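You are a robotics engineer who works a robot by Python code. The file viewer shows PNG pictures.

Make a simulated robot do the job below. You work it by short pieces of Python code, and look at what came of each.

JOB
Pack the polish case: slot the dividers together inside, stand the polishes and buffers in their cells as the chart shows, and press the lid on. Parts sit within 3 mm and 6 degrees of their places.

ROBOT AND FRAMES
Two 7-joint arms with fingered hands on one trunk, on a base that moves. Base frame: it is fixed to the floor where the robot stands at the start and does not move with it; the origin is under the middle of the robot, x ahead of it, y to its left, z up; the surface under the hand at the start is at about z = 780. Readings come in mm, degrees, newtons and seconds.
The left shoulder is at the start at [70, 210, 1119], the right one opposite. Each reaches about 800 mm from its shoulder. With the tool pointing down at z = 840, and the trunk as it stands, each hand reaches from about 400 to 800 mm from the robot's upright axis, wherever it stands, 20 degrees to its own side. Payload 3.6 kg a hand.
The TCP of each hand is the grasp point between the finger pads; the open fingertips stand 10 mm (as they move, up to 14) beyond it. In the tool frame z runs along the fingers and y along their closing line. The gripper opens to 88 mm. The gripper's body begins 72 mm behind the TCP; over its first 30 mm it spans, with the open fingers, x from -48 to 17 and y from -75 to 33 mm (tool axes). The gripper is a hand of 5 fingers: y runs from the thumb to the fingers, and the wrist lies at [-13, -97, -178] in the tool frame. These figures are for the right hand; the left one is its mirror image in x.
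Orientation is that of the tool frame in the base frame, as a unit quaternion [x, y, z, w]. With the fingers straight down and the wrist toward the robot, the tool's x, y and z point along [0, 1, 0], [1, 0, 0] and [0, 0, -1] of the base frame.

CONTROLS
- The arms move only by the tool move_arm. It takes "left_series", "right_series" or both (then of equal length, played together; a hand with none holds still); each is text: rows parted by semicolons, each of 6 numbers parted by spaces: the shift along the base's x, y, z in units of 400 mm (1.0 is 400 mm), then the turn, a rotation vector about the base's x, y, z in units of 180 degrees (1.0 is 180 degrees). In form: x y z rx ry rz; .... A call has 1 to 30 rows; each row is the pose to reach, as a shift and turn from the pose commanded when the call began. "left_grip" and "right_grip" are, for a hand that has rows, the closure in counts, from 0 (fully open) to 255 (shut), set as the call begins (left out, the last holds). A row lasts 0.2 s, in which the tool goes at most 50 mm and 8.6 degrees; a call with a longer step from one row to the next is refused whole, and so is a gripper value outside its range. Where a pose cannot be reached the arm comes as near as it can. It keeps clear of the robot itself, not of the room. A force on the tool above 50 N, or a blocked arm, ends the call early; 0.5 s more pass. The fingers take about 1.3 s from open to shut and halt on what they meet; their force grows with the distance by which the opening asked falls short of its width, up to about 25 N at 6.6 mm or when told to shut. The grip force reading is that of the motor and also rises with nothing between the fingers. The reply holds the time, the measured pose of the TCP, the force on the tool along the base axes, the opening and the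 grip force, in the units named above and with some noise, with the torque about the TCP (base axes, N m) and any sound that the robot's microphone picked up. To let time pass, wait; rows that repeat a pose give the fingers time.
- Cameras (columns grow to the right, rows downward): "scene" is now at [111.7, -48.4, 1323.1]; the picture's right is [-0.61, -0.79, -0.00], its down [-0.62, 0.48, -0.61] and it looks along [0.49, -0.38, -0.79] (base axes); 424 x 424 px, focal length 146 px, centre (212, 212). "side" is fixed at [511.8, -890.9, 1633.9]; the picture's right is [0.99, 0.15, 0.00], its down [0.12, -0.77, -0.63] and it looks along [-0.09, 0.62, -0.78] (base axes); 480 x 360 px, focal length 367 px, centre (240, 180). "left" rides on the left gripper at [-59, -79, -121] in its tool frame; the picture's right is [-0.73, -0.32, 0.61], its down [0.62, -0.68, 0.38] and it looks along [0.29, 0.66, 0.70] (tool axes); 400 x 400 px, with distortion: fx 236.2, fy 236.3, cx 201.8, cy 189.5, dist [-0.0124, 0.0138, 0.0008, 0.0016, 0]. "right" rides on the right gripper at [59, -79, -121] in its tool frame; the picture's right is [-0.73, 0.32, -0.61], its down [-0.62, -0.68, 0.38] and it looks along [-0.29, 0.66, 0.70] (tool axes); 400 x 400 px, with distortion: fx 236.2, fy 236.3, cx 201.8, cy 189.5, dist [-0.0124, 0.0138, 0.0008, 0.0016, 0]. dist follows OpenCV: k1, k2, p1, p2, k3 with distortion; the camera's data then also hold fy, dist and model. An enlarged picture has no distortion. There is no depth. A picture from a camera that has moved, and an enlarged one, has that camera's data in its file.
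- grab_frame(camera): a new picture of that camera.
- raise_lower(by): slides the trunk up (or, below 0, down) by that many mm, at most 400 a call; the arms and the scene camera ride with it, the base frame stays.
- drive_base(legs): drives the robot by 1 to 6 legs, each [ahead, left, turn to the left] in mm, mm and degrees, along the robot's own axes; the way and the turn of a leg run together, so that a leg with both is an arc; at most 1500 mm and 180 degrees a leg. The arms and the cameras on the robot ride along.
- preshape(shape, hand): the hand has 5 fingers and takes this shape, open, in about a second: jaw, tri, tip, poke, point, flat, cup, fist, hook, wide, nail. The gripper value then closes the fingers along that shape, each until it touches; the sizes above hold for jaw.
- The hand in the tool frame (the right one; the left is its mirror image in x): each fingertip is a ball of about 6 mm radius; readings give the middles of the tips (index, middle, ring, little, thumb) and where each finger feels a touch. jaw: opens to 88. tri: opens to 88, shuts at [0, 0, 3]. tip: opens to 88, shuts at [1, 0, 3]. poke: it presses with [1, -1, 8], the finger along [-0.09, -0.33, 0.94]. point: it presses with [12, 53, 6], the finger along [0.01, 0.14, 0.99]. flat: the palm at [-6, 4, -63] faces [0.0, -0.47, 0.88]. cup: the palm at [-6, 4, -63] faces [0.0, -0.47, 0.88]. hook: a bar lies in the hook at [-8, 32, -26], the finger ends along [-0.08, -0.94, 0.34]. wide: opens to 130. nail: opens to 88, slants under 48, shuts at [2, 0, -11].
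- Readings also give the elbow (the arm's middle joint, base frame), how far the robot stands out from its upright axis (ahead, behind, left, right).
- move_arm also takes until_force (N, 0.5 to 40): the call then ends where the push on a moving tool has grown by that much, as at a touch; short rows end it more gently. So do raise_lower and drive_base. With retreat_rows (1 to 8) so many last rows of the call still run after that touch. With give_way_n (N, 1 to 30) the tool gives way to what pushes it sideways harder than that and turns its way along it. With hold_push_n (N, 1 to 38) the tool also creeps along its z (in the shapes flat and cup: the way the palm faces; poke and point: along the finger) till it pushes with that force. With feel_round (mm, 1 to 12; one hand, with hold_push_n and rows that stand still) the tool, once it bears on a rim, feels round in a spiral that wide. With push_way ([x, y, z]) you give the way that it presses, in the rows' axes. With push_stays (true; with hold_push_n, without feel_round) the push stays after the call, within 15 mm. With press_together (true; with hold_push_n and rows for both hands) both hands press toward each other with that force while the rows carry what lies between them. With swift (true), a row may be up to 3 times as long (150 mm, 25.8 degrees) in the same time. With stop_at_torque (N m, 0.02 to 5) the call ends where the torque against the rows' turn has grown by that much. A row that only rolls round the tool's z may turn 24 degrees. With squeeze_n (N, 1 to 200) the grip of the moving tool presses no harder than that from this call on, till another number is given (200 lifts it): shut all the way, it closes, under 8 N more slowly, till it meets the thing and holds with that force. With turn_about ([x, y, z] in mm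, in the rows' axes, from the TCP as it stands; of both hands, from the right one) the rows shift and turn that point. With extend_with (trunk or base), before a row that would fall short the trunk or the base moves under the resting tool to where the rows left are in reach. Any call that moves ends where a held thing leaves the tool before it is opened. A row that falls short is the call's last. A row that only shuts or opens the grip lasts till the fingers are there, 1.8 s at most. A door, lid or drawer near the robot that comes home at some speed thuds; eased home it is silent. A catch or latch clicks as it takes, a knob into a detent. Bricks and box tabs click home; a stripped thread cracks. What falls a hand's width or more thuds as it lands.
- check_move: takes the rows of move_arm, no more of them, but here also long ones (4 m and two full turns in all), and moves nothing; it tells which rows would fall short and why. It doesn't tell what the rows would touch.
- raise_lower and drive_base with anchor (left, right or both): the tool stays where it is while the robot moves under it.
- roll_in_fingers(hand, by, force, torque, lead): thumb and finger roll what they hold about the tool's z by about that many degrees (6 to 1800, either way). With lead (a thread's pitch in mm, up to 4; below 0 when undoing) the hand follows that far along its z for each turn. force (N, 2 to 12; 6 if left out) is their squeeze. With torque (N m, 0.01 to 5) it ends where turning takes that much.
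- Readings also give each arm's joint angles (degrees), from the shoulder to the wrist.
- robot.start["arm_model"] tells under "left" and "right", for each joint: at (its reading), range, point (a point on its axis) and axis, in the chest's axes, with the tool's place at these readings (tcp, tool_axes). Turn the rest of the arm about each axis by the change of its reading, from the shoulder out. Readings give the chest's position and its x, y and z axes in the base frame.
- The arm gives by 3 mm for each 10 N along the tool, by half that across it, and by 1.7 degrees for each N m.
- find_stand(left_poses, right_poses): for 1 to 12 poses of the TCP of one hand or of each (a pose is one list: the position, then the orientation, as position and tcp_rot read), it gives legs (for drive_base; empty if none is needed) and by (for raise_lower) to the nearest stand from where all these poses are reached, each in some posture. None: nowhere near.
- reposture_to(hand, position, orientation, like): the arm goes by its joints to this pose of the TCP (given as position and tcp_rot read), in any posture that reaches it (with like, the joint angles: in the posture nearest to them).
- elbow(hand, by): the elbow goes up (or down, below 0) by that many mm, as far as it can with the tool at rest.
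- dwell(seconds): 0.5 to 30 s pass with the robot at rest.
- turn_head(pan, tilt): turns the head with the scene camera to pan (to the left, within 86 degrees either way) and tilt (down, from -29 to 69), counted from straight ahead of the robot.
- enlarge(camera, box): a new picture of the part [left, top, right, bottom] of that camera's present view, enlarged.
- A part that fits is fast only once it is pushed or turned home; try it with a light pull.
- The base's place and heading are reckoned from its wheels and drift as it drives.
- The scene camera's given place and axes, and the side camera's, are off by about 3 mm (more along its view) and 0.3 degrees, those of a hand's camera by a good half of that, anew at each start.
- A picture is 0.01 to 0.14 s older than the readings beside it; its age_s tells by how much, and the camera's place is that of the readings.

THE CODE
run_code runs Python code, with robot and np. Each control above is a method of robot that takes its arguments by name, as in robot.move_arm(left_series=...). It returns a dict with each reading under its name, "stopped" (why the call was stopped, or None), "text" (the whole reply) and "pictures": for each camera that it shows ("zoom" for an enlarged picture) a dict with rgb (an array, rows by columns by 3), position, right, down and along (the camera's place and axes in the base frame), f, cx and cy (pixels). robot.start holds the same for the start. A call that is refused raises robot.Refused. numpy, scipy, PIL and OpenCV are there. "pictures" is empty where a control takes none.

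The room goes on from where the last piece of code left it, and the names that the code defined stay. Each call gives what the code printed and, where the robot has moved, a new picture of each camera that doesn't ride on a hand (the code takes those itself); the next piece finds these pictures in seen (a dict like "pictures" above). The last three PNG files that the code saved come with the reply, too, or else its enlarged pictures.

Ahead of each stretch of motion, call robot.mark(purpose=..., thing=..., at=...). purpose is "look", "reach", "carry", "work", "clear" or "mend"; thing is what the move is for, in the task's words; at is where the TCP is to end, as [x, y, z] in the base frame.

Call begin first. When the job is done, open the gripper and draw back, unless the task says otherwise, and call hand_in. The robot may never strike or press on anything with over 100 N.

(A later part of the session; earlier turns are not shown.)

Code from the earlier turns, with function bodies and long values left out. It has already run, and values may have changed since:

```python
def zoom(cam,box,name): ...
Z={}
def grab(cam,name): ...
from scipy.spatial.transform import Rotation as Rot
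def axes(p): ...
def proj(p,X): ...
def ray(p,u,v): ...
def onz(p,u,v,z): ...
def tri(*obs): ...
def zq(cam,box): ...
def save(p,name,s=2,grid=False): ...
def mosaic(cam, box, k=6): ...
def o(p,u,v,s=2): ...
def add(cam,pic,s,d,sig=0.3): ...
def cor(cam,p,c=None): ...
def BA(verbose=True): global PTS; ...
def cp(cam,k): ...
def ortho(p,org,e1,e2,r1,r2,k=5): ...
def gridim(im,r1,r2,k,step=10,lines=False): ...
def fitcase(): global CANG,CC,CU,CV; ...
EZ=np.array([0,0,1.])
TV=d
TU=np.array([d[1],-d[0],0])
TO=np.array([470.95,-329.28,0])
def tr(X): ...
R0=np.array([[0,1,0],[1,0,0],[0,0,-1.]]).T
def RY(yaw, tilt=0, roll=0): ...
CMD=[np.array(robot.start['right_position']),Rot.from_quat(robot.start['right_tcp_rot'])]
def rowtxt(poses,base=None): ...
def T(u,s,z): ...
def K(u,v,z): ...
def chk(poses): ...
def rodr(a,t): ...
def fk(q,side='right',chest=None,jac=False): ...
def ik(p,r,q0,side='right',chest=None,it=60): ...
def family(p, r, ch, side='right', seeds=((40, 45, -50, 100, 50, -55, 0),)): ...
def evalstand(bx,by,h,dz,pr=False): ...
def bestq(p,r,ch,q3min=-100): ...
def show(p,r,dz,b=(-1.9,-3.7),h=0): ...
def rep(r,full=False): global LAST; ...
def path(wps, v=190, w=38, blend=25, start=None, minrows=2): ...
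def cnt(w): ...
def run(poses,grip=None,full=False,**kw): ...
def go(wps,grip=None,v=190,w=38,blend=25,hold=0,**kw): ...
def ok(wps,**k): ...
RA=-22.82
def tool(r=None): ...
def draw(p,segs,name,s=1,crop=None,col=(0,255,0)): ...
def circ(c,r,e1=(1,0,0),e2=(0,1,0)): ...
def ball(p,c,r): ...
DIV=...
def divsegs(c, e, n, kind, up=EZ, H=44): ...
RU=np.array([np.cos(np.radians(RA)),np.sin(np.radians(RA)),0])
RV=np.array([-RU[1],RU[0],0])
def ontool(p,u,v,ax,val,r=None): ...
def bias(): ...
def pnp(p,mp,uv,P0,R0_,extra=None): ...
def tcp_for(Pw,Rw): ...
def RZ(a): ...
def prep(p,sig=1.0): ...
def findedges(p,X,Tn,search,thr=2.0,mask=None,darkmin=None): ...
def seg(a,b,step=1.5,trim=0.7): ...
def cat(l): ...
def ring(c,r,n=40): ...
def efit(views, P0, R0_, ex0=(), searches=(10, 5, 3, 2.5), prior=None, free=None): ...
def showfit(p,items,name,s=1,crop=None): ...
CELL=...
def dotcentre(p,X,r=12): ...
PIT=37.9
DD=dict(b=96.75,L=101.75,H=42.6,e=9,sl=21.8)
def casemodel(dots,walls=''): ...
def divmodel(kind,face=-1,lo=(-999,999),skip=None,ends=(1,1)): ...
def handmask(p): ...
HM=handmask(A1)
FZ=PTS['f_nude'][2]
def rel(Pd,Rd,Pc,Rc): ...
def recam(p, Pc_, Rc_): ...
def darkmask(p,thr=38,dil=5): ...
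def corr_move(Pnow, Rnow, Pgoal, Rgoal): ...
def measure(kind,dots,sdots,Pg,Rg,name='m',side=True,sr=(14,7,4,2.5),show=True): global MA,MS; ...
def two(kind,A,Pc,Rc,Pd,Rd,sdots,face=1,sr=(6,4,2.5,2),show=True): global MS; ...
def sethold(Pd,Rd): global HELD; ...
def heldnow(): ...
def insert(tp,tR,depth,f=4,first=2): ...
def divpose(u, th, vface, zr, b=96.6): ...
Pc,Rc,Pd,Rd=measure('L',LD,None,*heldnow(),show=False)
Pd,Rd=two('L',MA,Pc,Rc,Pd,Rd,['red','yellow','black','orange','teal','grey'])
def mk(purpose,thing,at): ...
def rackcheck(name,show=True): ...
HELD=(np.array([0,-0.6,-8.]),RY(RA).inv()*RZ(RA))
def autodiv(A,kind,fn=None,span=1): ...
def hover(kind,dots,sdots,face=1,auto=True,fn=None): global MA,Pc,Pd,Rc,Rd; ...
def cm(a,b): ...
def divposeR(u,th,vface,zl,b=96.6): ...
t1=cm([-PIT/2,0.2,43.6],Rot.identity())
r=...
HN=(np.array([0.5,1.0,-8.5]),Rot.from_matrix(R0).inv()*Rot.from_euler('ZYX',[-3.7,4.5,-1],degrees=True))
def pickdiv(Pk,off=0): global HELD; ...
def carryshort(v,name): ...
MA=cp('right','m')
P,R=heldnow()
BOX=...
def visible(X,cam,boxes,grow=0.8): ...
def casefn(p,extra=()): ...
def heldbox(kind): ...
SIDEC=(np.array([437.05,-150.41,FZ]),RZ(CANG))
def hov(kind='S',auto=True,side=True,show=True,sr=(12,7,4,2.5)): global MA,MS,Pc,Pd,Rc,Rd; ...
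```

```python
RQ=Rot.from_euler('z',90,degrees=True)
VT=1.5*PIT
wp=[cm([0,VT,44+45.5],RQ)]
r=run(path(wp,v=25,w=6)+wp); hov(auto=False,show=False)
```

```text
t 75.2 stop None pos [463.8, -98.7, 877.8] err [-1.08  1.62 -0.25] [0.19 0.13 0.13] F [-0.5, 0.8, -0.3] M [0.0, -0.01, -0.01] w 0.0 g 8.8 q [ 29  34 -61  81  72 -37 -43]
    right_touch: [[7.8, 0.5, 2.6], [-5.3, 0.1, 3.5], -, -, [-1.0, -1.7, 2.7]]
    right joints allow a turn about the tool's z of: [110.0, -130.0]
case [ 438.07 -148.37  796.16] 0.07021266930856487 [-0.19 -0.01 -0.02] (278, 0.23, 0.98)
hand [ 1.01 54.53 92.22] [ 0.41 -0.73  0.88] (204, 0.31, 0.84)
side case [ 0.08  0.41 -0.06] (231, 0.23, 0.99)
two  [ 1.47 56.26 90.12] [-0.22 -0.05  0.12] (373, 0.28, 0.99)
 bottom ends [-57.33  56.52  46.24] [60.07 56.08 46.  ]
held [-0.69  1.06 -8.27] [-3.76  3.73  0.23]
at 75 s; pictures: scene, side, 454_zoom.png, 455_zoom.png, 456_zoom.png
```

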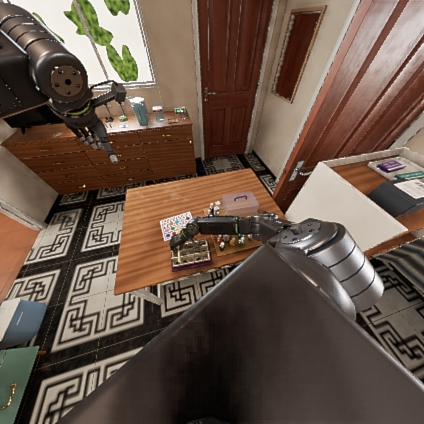

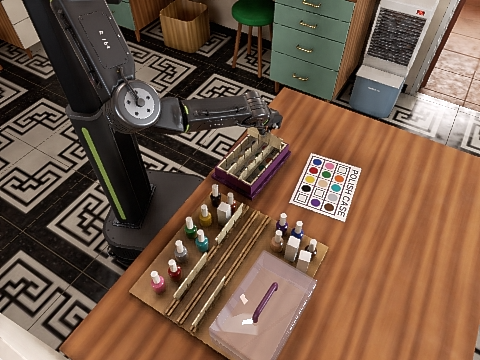

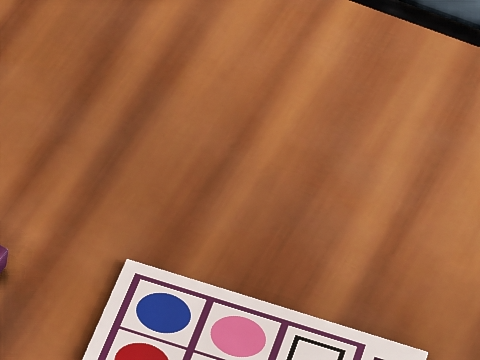

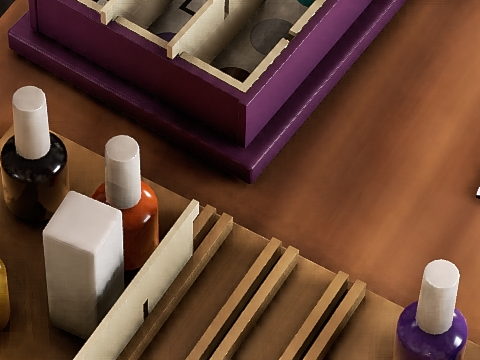

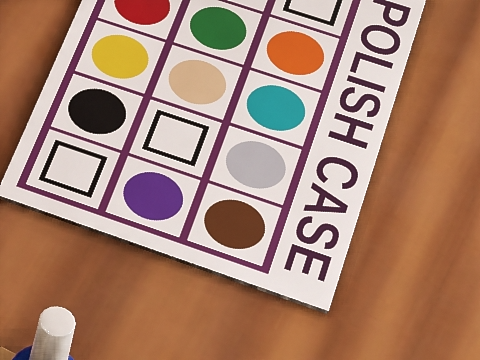

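```python
_hov=hov
def camhold():
    A_=axes(MA); return A_@(Pd-MA['position']),Rot.from_matrix(A_)*Rd
HCAM=camhold()
def heldcam():
    A=cor('right',robot.grab_frame(camera='right')['pictures']['right']); A_=axes(A); return A['position']+A_.T@HCAM[0],Rot.from_matrix(A_.T)*HCAM[1]
def hov2(**k):
    global HCAM
    P,R=heldcam(); P0,Rm=tool(); globals()['HELD']=(Rm.T@(P-P0),Rot.from_matrix(Rm).inv()*R)
    _hov(auto=False,sr=(7,4,2.5),**k); HCAM=camhold()
t0_=cm([0,VT,44+45.5],RQ); t1=(t0_[0]-EZ*10.5,t0_[1])
r=run([t0_,t0_]+path([t1],v=20,start=t0_),until_force=3); hov2()
```

```text
t 76.7 stop None pos [464.1, -96.3, 867.5] err [0.25 2.86 0.57] [0.26 0.1  0.03] F [0.7, 0.4, -1.0] M [-0.04, -0.01, 0.03] w 0.0 g 7.7 q [ 28  33 -61  78  72 -36 -46]
    right_touch: [[8.6, 1.0, 2.5], [-6.2, 0.4, 3.5], -, -, [0.1, -2.1, 4.1]]
    right joints allow a turn about the tool's z of: [110.0, -90.0]
case [ 437.16 -149.16  796.79] -0.0006687991174078915 [0.   0.32 0.  ] (259, 0.24, 0.97)
hand [-0.15 56.44 79.5 ] [ 0.19 -0.25  0.11] (199, 0.3, 0.94)
side case [ 0.09  0.44 -0.05] (223, 0.21, 0.99)
two  [-0.17 56.95 78.87] [-0.1  -0.07 -0.27] (366, 0.32, 0.96)
 bottom ends [-58.66  57.1   34.59] [58.74 56.9  35.14]
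held [ 0.16 -1.66 -8.13] [-3.8   3.73  0.33]
at 77 s; pictures: scene, side, o1.png, o2.png
```

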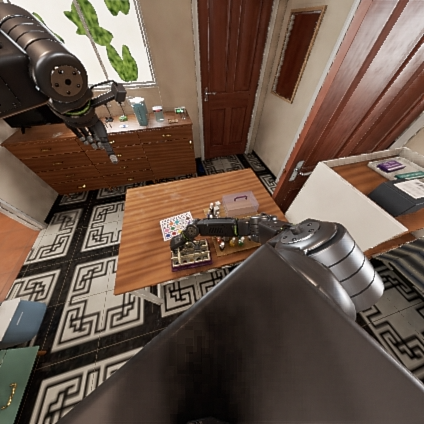

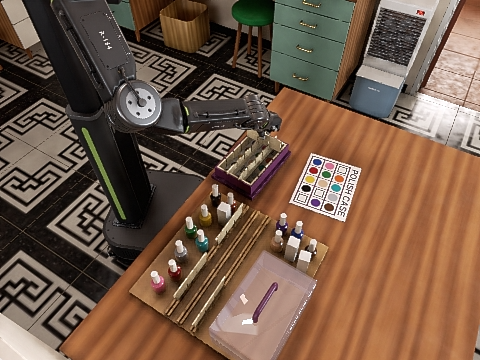

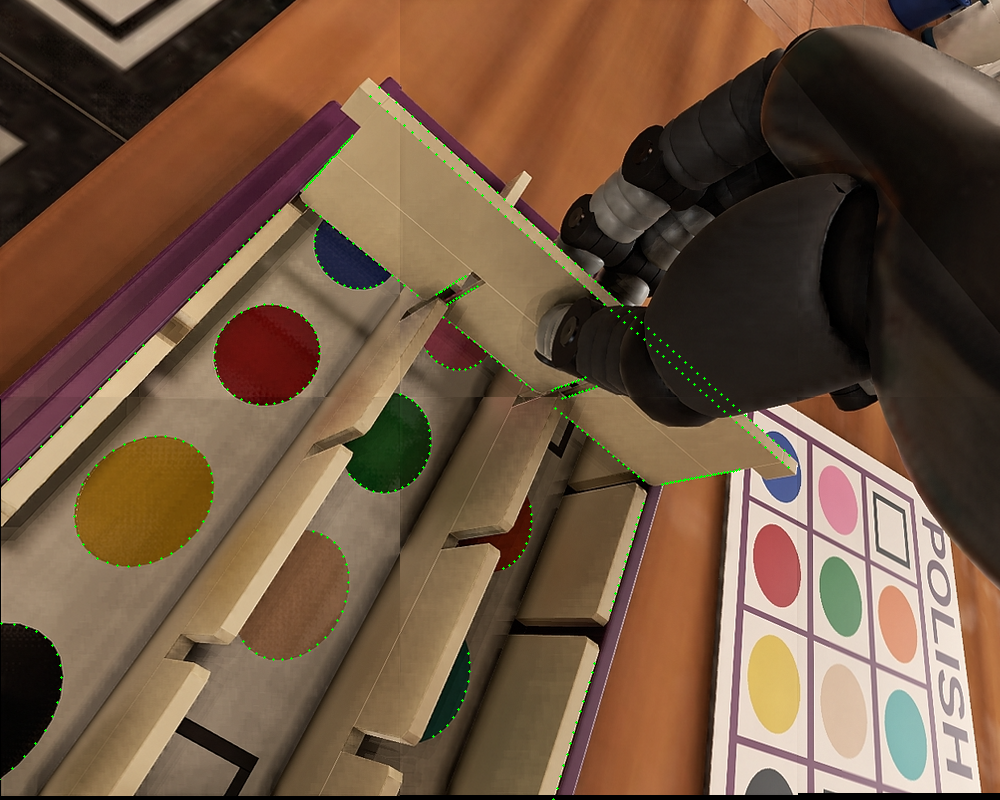

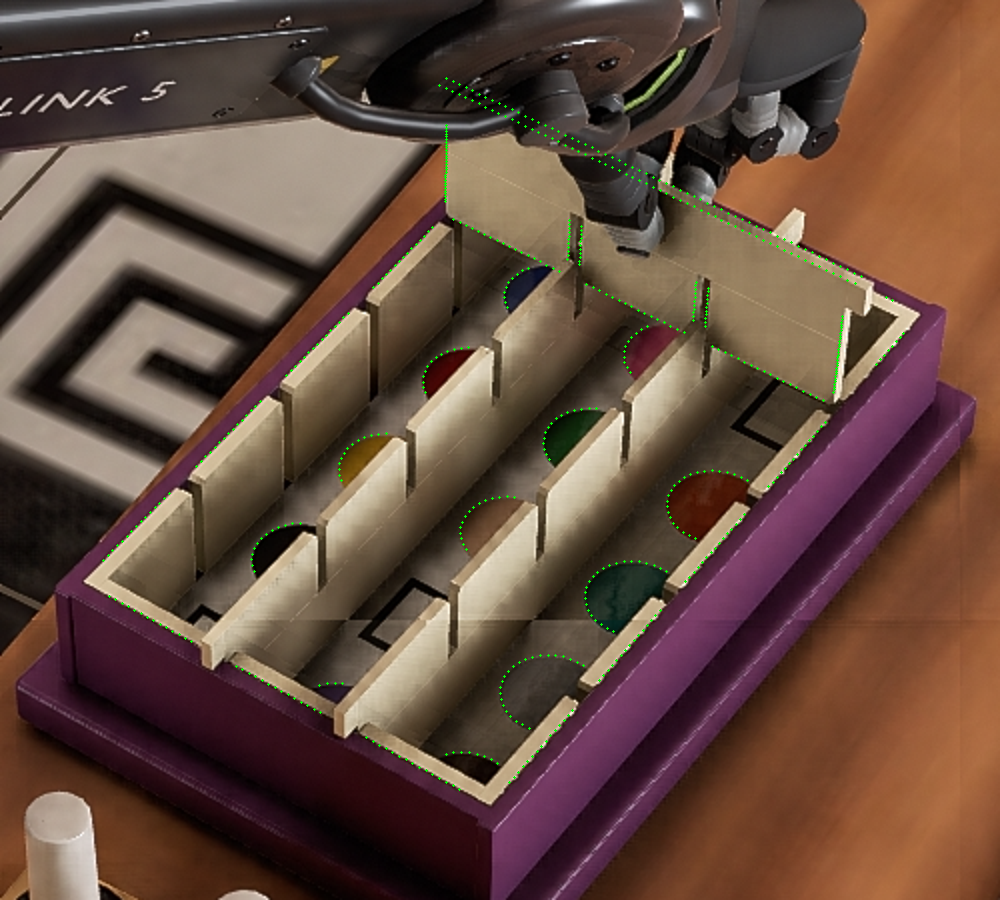

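```python
def seatshort():
    t1=cm([0,VT,43.6],RQ)
    r=run(path([t1],v=24,w=6),until_force=5)
    Z['ms']=mosaic('side',[210,110,300,205]); AS=cp('side','ms')
    draw(AS,divsegs(K(0,VT,FZ+44),CU,CV,'S'),'o2',2)
    Z['m']=mosaic('right',[0,133,266,400],k=4); save(Z['m'],'o1',1)
    return r
r=seatshort()
```

```text
t 79.2 stop None pos [463.5, -96.5, 831.3] err [-0.21  2.81 -0.36] [ 0.17 -0.29  0.4 ] F [0.2, -1.1, 2.6] M [-0.01, 0.0, 0.03] w 0.0 g 8.0 q [ 27  29 -60  69  78 -34 -56]
    right_touch: [[8.3, 1.1, 2.8], [-6.0, 0.0, 4.2], -, -, [0.0, -1.7, 2.9]]
    right joints allow a turn about the tool's z of: [90.0, -60.0]
at 79 s; pictures: scene, side, o2.png, o1.png
```

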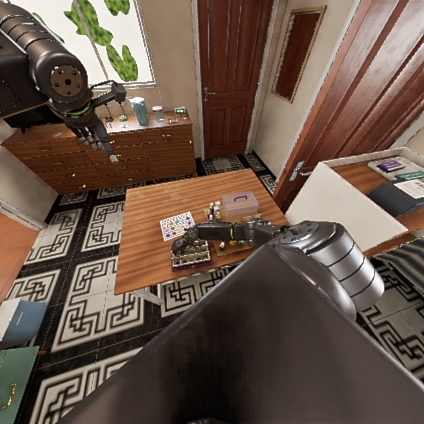

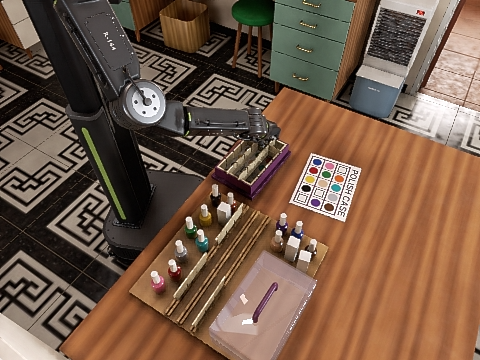

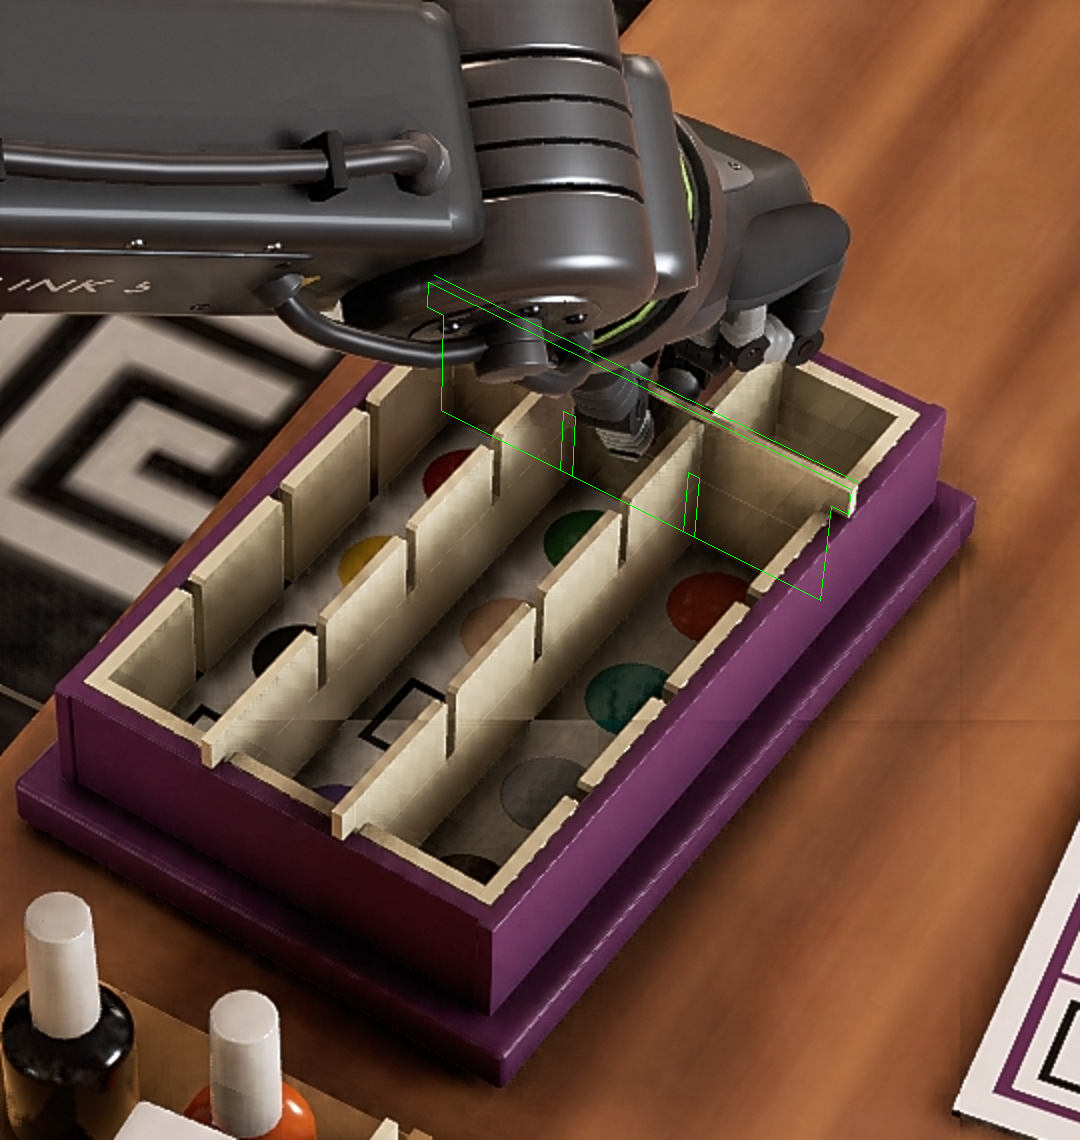

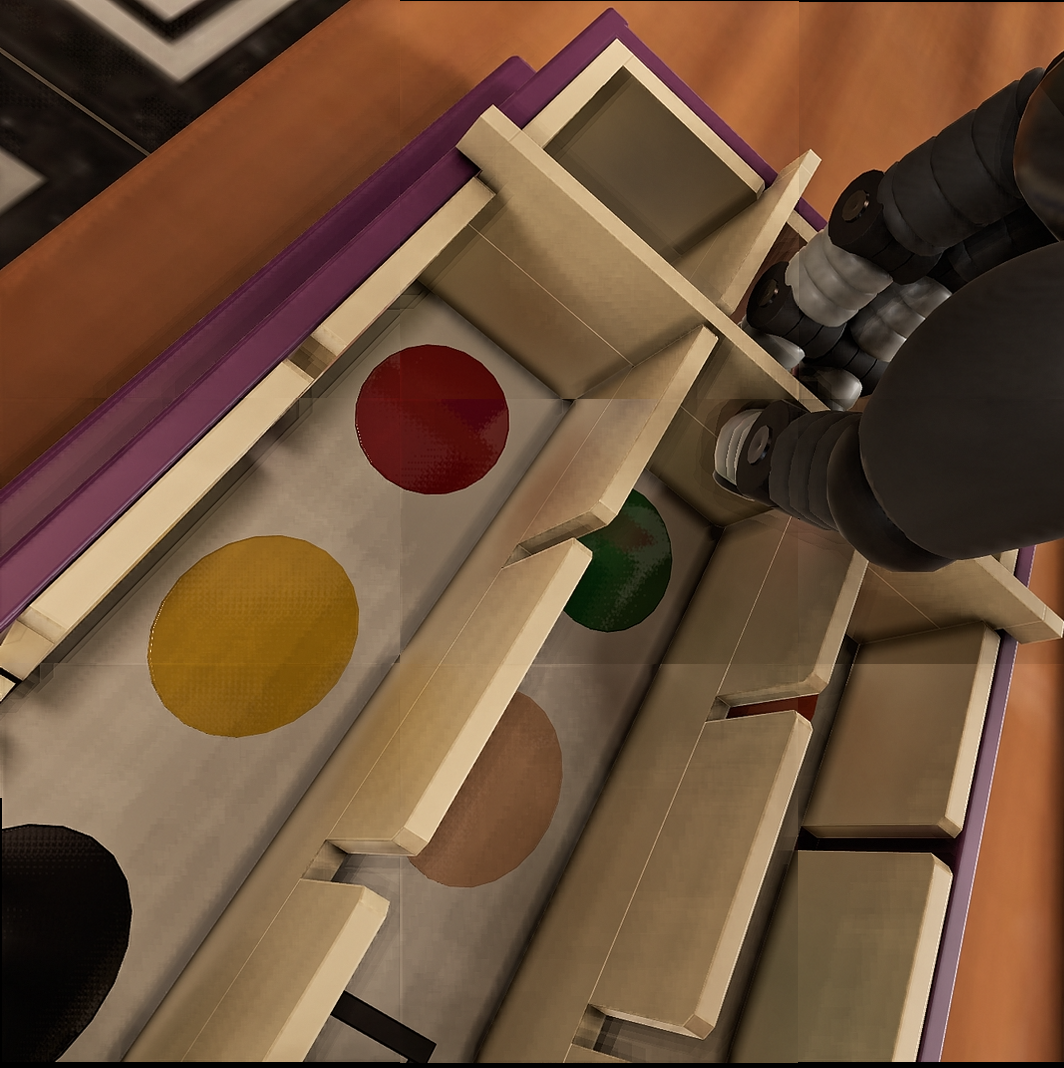

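```python
def leave(name,w=13,dz=45):
    mk('clear',name,CMD[0]+EZ*dz)
    return run([tuple(CMD)]*2+path([(CMD[0]+EZ*dz,CMD[1])],v=140),grip=cnt(w))
def reachdiv(key,name,off=0):
    u,s,k=DIV[key]; mk('reach',name,T(u,s+off,826.7))
    wp=[(np.r_[CMD[0][:2]-CV[:2]*25,925],CMD[1]),(T(u,s+off,930),RY(RA)),(T(u,s+off,872),RY(RA))]
    if ok(wp):
        r=go(wp,v=170,blend=[30,20],hold=1); return rackcheck(key)
BOX.append(((-63.7,VT-1.5,0),(63.7,VT+1.5,44)))
leave('first short divider')
Pk=reachdiv('S4','second short divider')
Z['trayS3']=mosaic('side',[120,175,340,360]); TS3=cp('side','trayS3'); r1=(-20,400);r2=(-250,130)
save(gridim(ortho(TS3,TO+EZ*875.5,-TV,-TU,r1,r2,2.5),r1,r2,2.5),'o2',1)
```

```text
t 81.4 stop None pos [464.3, -96.9, 876.5] err [ 0.59  2.41 -0.16] [ 0.19 -0.18  0.4 ] F [-0.1, 1.0, 0.1] M [-0.01, 0.02, -0.03] w 12.3 g 0.1 q [ 30  34 -62  80  73 -37 -44]
    right joints allow a turn about the tool's z of: [110.0, -100.0]
19 every row is in reach
t 86.9 stop None pos [393.6, -599.0, 870.6] err [-1.61  0.47 -1.4 ] [-0.   -0.    0.49] F [0.3, -0.8, 0.7] M [-0.02, -0.04, 0.0] w 12.3 g 0.1 q [  1  64 -35  61  66 -13  18]
    right joints allow a turn about the tool's z of: [0.0, 0.0]
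S4 at [ 34.41 277.52 837.19] -0.18518490227785558 (126, 0.23, 0.91) from tcp [  1.77  -1.16 -33.41]
at 87 s; pictures: scene, side, o1.png, o2.png
```

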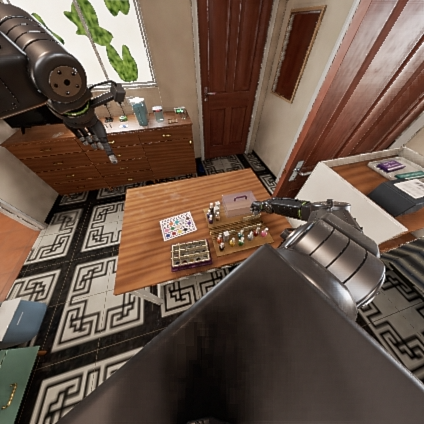

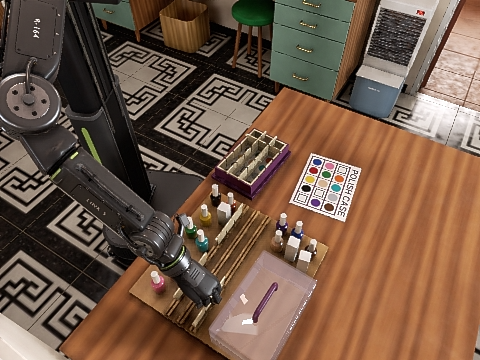

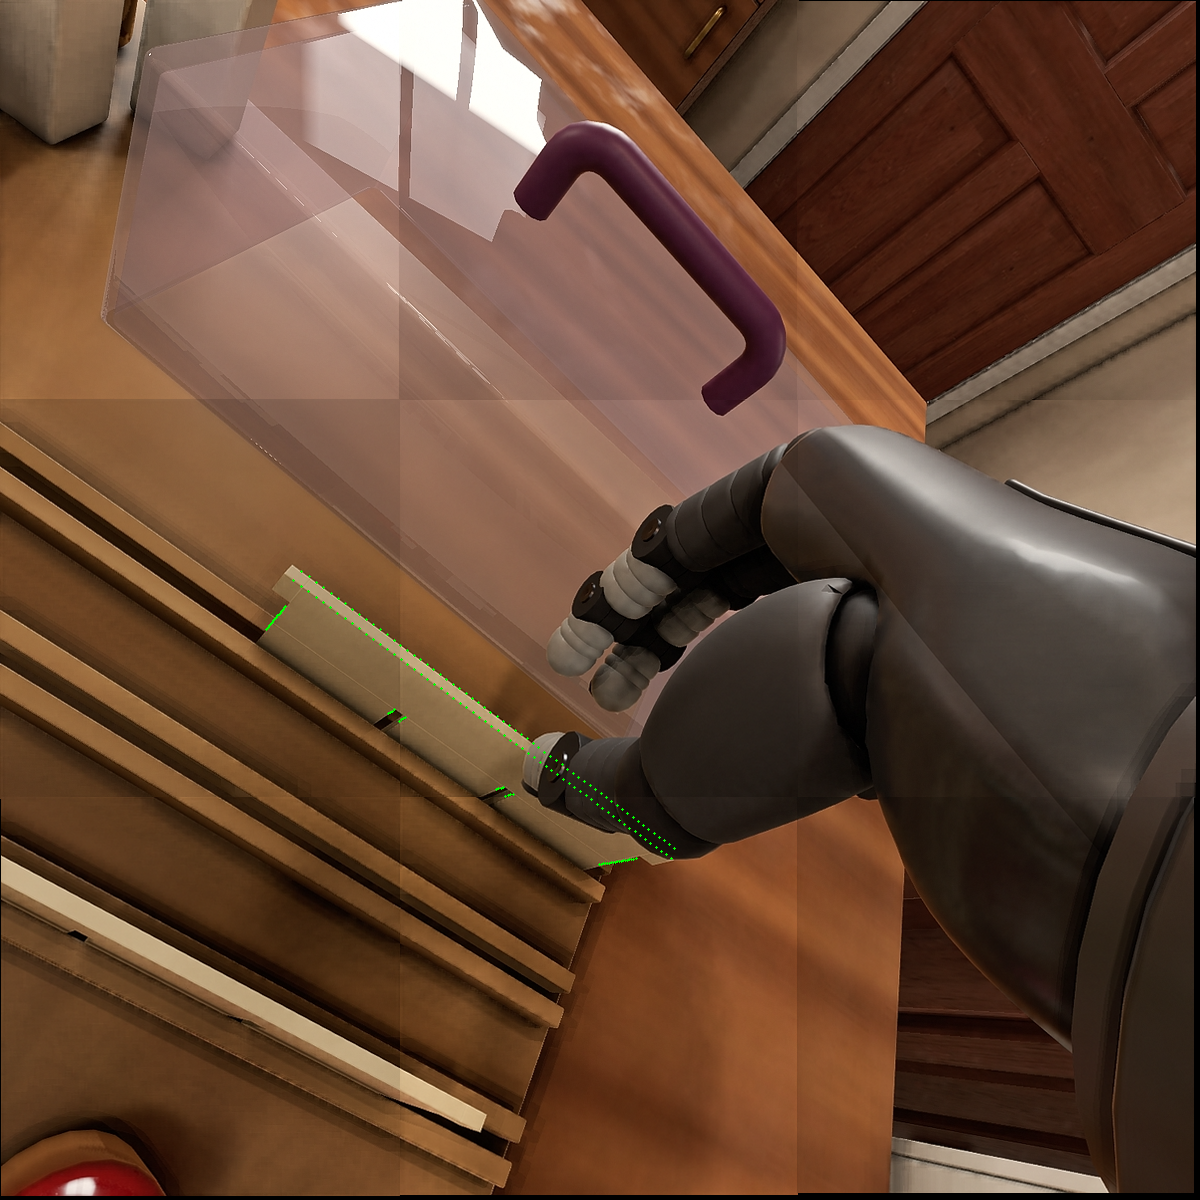

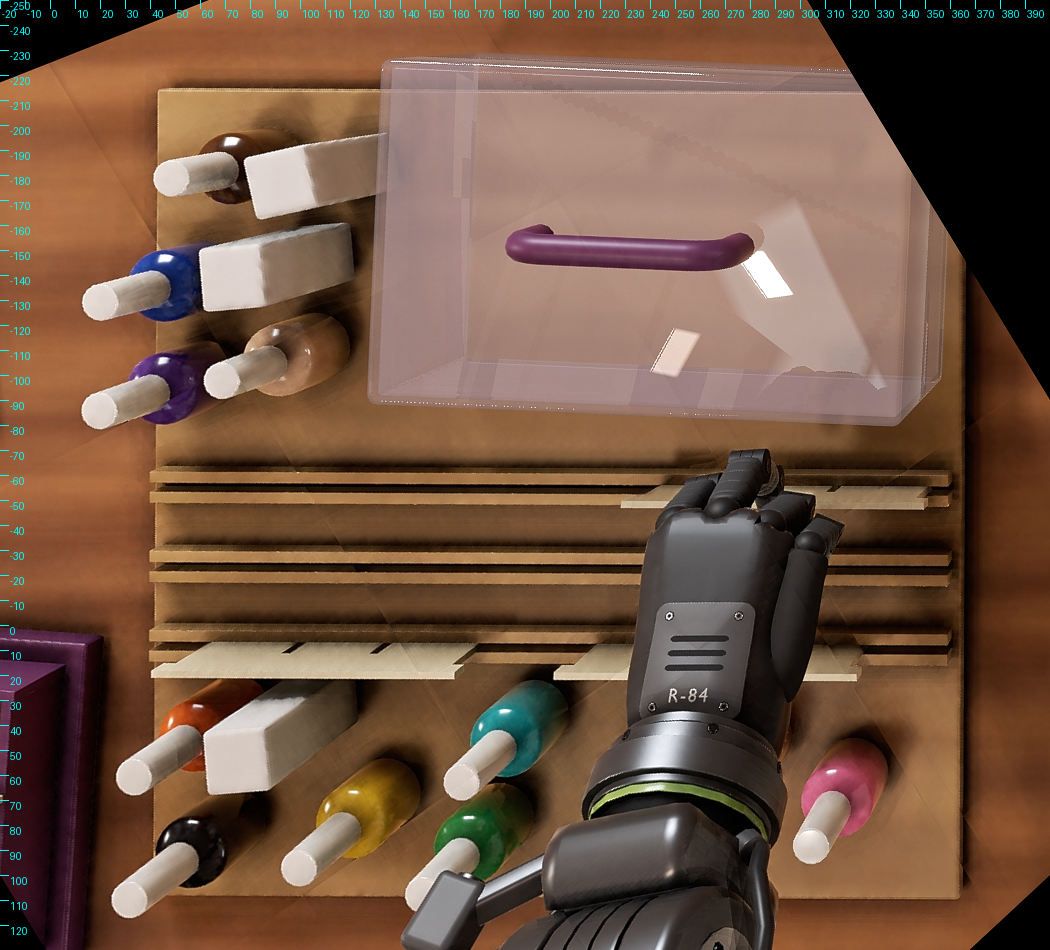

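```python
HN=(np.array([0.2,0.2,-8.2]),Rot.from_matrix(R0).inv()*Rot.from_euler('ZYX',[-3.8,3.9,0],degrees=True))
def carryshort(v,name):
    mk('carry',name,K(0,v,833))
    tp,tR=tcp_for(K(0,v,FZ+44+44+6)-np.array([-0.8,2.3,0]),RZ(CANG+90))
    wp=[(np.r_[CMD[0][:2],850],CMD[1]),(np.r_[CMD[0][:2],935],CMD[1]),(np.r_[tp[:2],935],tR),(tp,tR)]
    if ok(wp):
        r=go(wp,v=160,blend=[5,20,20],hold=2); print(r['right_fingertips'])
pickdiv(T(34.6,278.0,835))
VT=0.5*PIT
carryshort(VT,'second short divider')
hov(); HCAM=camhold()
```

```text
t 88.3 stop None pos [393.5, -598.8, 826.4] err [-3.1   0.71 -0.3 ] [-0.   -0.    0.49] F [0.2, 0.0, 0.0] M [-0.01, 0.0, -0.02] w 12.3 g 0.1 q [  8  55 -37  45  92 -11 -16]
    right joints allow a turn about the tool's z of: [0.0, 0.0]
t 90.0 stop None pos [393.9, -598.5, 825.9] err [-2.7   1.01 -0.8 ] [-0.03 -0.16  0.49] F [-0.2, 0.2, -0.1] M [0.02, -0.05, 0.01] w 0.5 g 8.1 q [  8  55 -37  45  92 -11 -16]
    right_mean force: [0.27, -0.11, 0.04]
    right_touch: [[6.5, 0.8, 2.9], [-8.5, 1.0, 2.8], -, -, [0.0, -2.7, 1.8]]
    right joints allow a turn about the tool's z of: [0.0, 0.0]
[ 32.72 278.11 825.9 ] [[6.4, 4.8, 2.8], [-8.0, 5.6, 3.5], [-20.9, -6.4, -51.8], [-31.4, -6.6, -57.1], [0.1, -5.6, 2.5]]
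20 every row is in reach
t 95.9 stop None pos [445.2, -132.4, 883.5] err [-1.47  2.96  0.38] [0.15 0.07 0.28] F [0.0, -0.6, -0.2] M [0.0, -0.04, 0.0] w 1.5 g 8.1 q [ 29  42 -65  85  78 -34 -46]
    right_mean force: [-0.11, -0.16, -0.42]
    right_touch: [[8.0, 1.1, 2.1], [-7.0, 0.6, 3.2], -, -, [-0.8, -2.2, 2.0]]
    right joints allow a turn about the tool's z of: [120.0, -150.0]
[[7.1, 5.3, 2.2], [-7.1, 5.1, 2.8], [-21.1, -4.0, -54.8], [-31.1, -4.0, -58.5], [0.1, -5.6, 2.5]]
case [ 437.43 -148.52  797.01] -0.057752851435040116 [0.09 0.13 0.01] (291, 0.22, 0.97)
hand [ 0.42 17.02 96.18] [3.74 0.18 2.92] (201, 0.18, 0.96)
side case [ 0.11  0.47 -0.05] (213, 0.15, 0.98)
two  [ 0.5  17.58 95.46] [3.53 0.42 2.69] (345, 0.34, 0.91)
 bottom ends [-60.07  13.55  54.27] [56.99 20.72 48.76]
held [-1.07  0.22 -8.98] [-0.59  4.39  2.94]
at 96 s; pictures: scene, side, o1.png, o2.png
```

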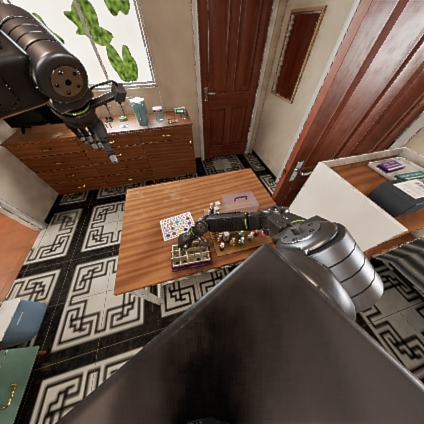

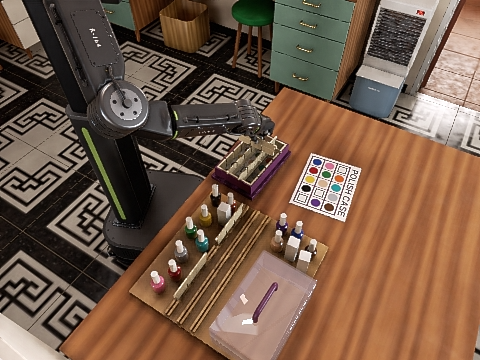

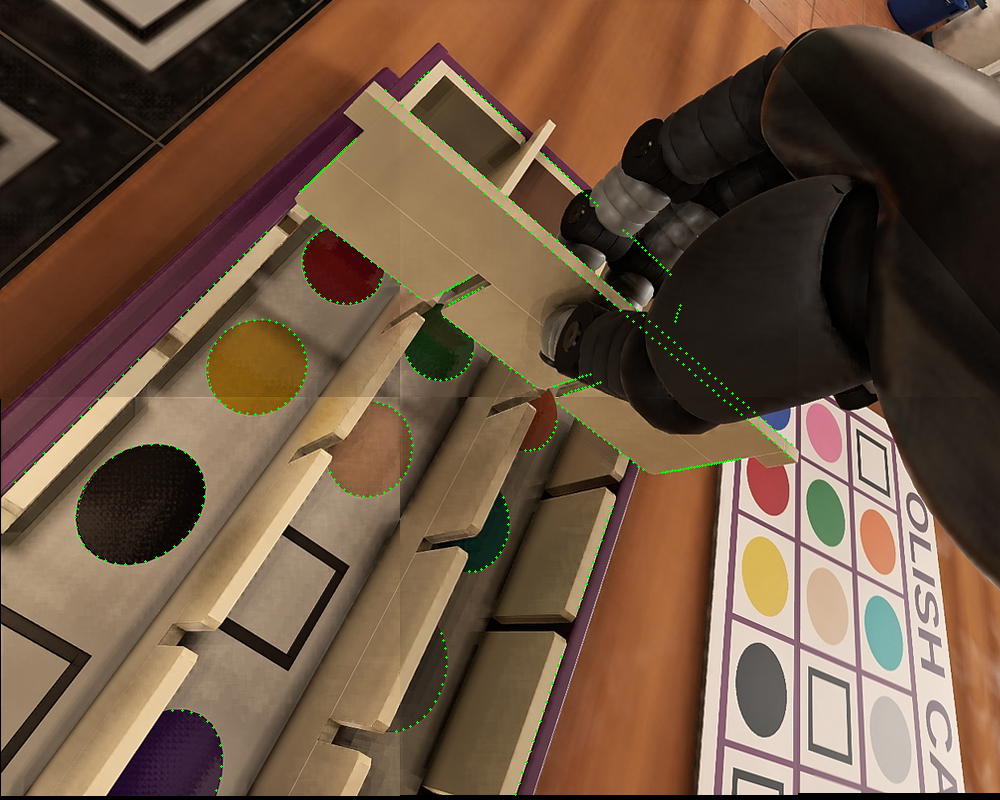

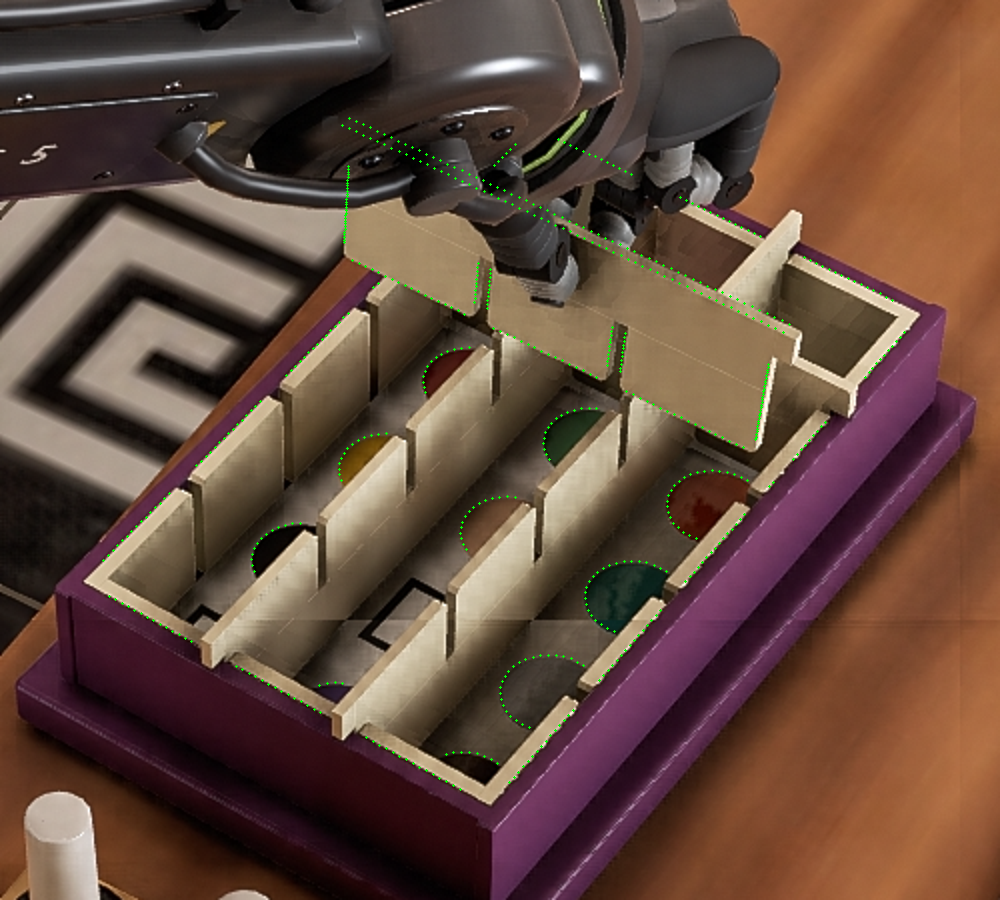

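```python
def relnow():
    Pr,Rr=Rc.inv().apply(Pd-Pc),Rc.inv()*Rd; return Pr+Rr.apply([0,58.7,-44]),Pr+Rr.apply([0,-58.7,-44])
def square():
    wp=[cm([0,VT,44+45.5],RQ)]
    r=run(path(wp,v=25,w=7)+wp); hov2()
def straddle():
    a,b=relnow(); eu=(a[0]+b[0])/2
    t0_=cm([0,VT,44+45.2],RQ); t1=(t0_[0]-EZ*10.3,t0_[1])
    r=run([t0_]*(2 if abs(eu)>0.7 else 1)+path([t1],v=20,start=t0_),until_force=3); hov2()
square()
a,b=relnow()
if abs(a[0]+b[0])/2<2 and max(abs(a[1]-VT),abs(b[1]-VT))<2.5: straddle()
```

```text
t 97.4 stop None pos [445.7, -131.7, 877.1] err [-1.58  2.29 -0.02] [0.16 0.02 0.43] F [-0.5, -0.4, -0.4] M [0.0, -0.02, -0.02] w 0.8 g 8.5 q [ 27  42 -64  87  70 -30 -39]
    right_touch: [[7.0, 2.2, 2.7], [-7.1, 1.3, 3.4], -, -, [-0.3, -2.7, 2.6]]
    right joints allow a turn about the tool's z of: [110.0, -170.0]
case [ 437.47 -149.3   796.62] -0.12770556805019562 [ 0.05  0.16 -0.  ] (266, 0.2, 0.97)
hand [-0.26 19.2  88.82] [-3.66 -0.54 -2.13] (198, 0.24, 0.99)
side case [ 0.11  0.46 -0.05] (204, 0.17, 0.98)
two  [-0.17 19.33 88.63] [-3.67 -0.5  -2.08] (337, 0.3, 0.97)
 bottom ends [-57.09  23.38  42.53] [59.99 15.84 46.79]
held [-1.09  0.57 -8.08] [-4.51  4.17  0.59]
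at 97 s; pictures: scene, side, o1.png, o2.png
```

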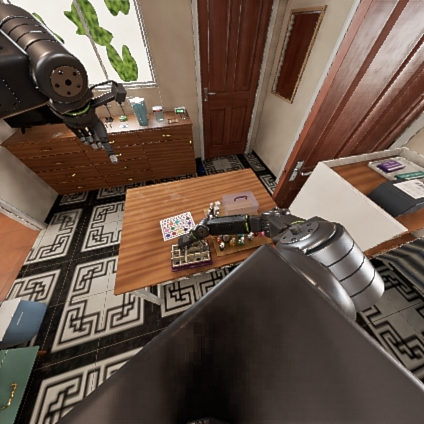

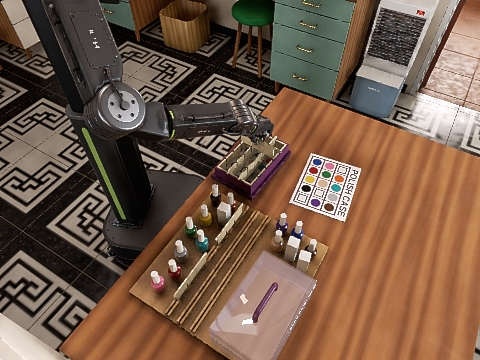

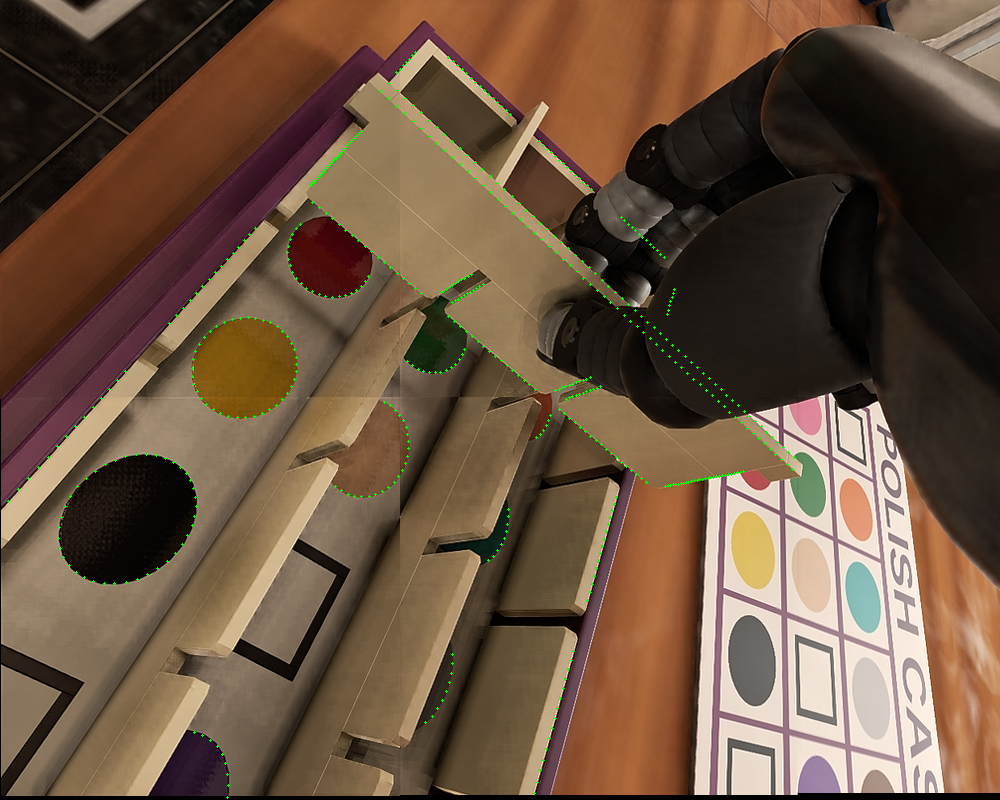

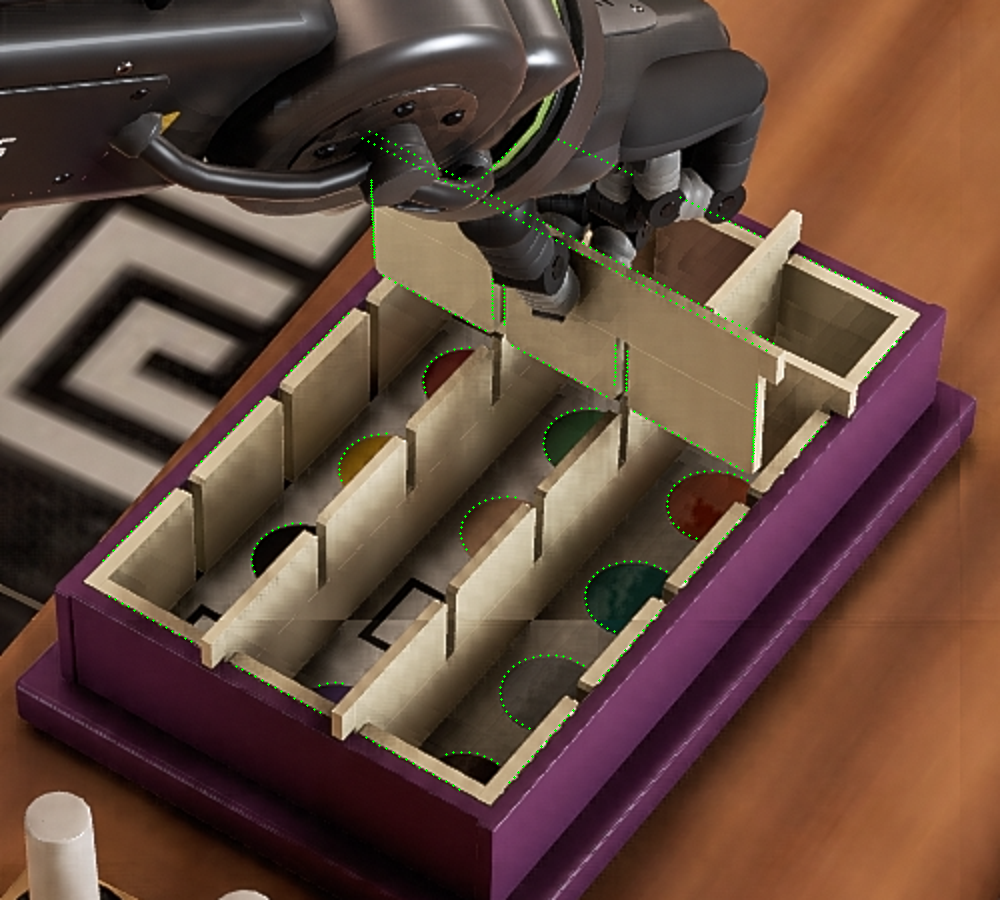

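```python
square()
a,b=relnow()
if abs(a[0]+b[0])/2<2 and max(abs(a[1]-VT),abs(b[1]-VT))<2.5: straddle()
```

```text
t 98.9 stop None pos [445.4, -133.5, 877.9] err [-1.54  0.87 -0.12] [0.09 0.08 0.32] F [0.4, 0.6, 0.2] M [-0.01, -0.01, -0.03] w 0.8 g 8.3 q [ 29  41 -65  84  78 -33 -47]
    right_touch: [[7.0, 1.9, 2.8], [-7.0, 0.5, 3.1], -, -, [-0.2, -2.2, 2.0]]
    right joints allow a turn about the tool's z of: [120.0, -150.0]
case [ 436.7  -147.94  797.73] 0.29692666755031694 [-0.04  0.32 -0.01] (279, 0.19, 0.96)
hand [ 0.19 17.59 89.9 ] [0.31 0.13 0.22] (200, 0.27, 0.91)
side case [ 0.11  0.44 -0.06] (214, 0.18, 0.99)
two  [ 0.49 18.39 88.91] [ 0.04  0.44 -0.04] (341, 0.31, 0.95)
 bottom ends [-58.18  18.01  44.87] [59.22 18.1  44.96]
held [ 0.23  2.5  -8.54] [-3.95  4.66  0.67]
t 100.5 stop None pos [445.9, -131.8, 867.9] err [-0.88  1.79 -0.09] [0.22 0.01 0.37] F [0.0, -0.2, -1.3] M [-0.05, -0.04, 0.01] w 0.9 g 8.1 q [ 28  40 -65  82  80 -32 -50]
    right_touch: [[9.1, 0.6, 3.0], [-7.7, -0.4, 3.3], -, -, [0.0, -1.3, 2.5]]
    right joints allow a turn about the tool's z of: [120.0, -150.0]
case [ 436.72 -147.84  797.85] -0.0058698044602993014 [0.18 0.3  0.02] (267, 0.19, 0.96)
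hand [-1.1  17.97 80.06] [ 0.24 -0.28 -1.02] (198, 0.2, 0.97)
side case [ 0.11  0.47 -0.04] (199, 0.15, 0.96)
two  [-1.07 18.1  79.85] [ 0.19 -0.24 -1.01] (353, 0.33, 0.98)
 bottom ends [-58.98  18.1   34.82] [58.4  18.47 36.9 ]
held [ 1.48  0.51 -9.82] [-4.08  4.36 -0.27]
at 101 s; pictures: scene, side, o1.png, o2.png
```

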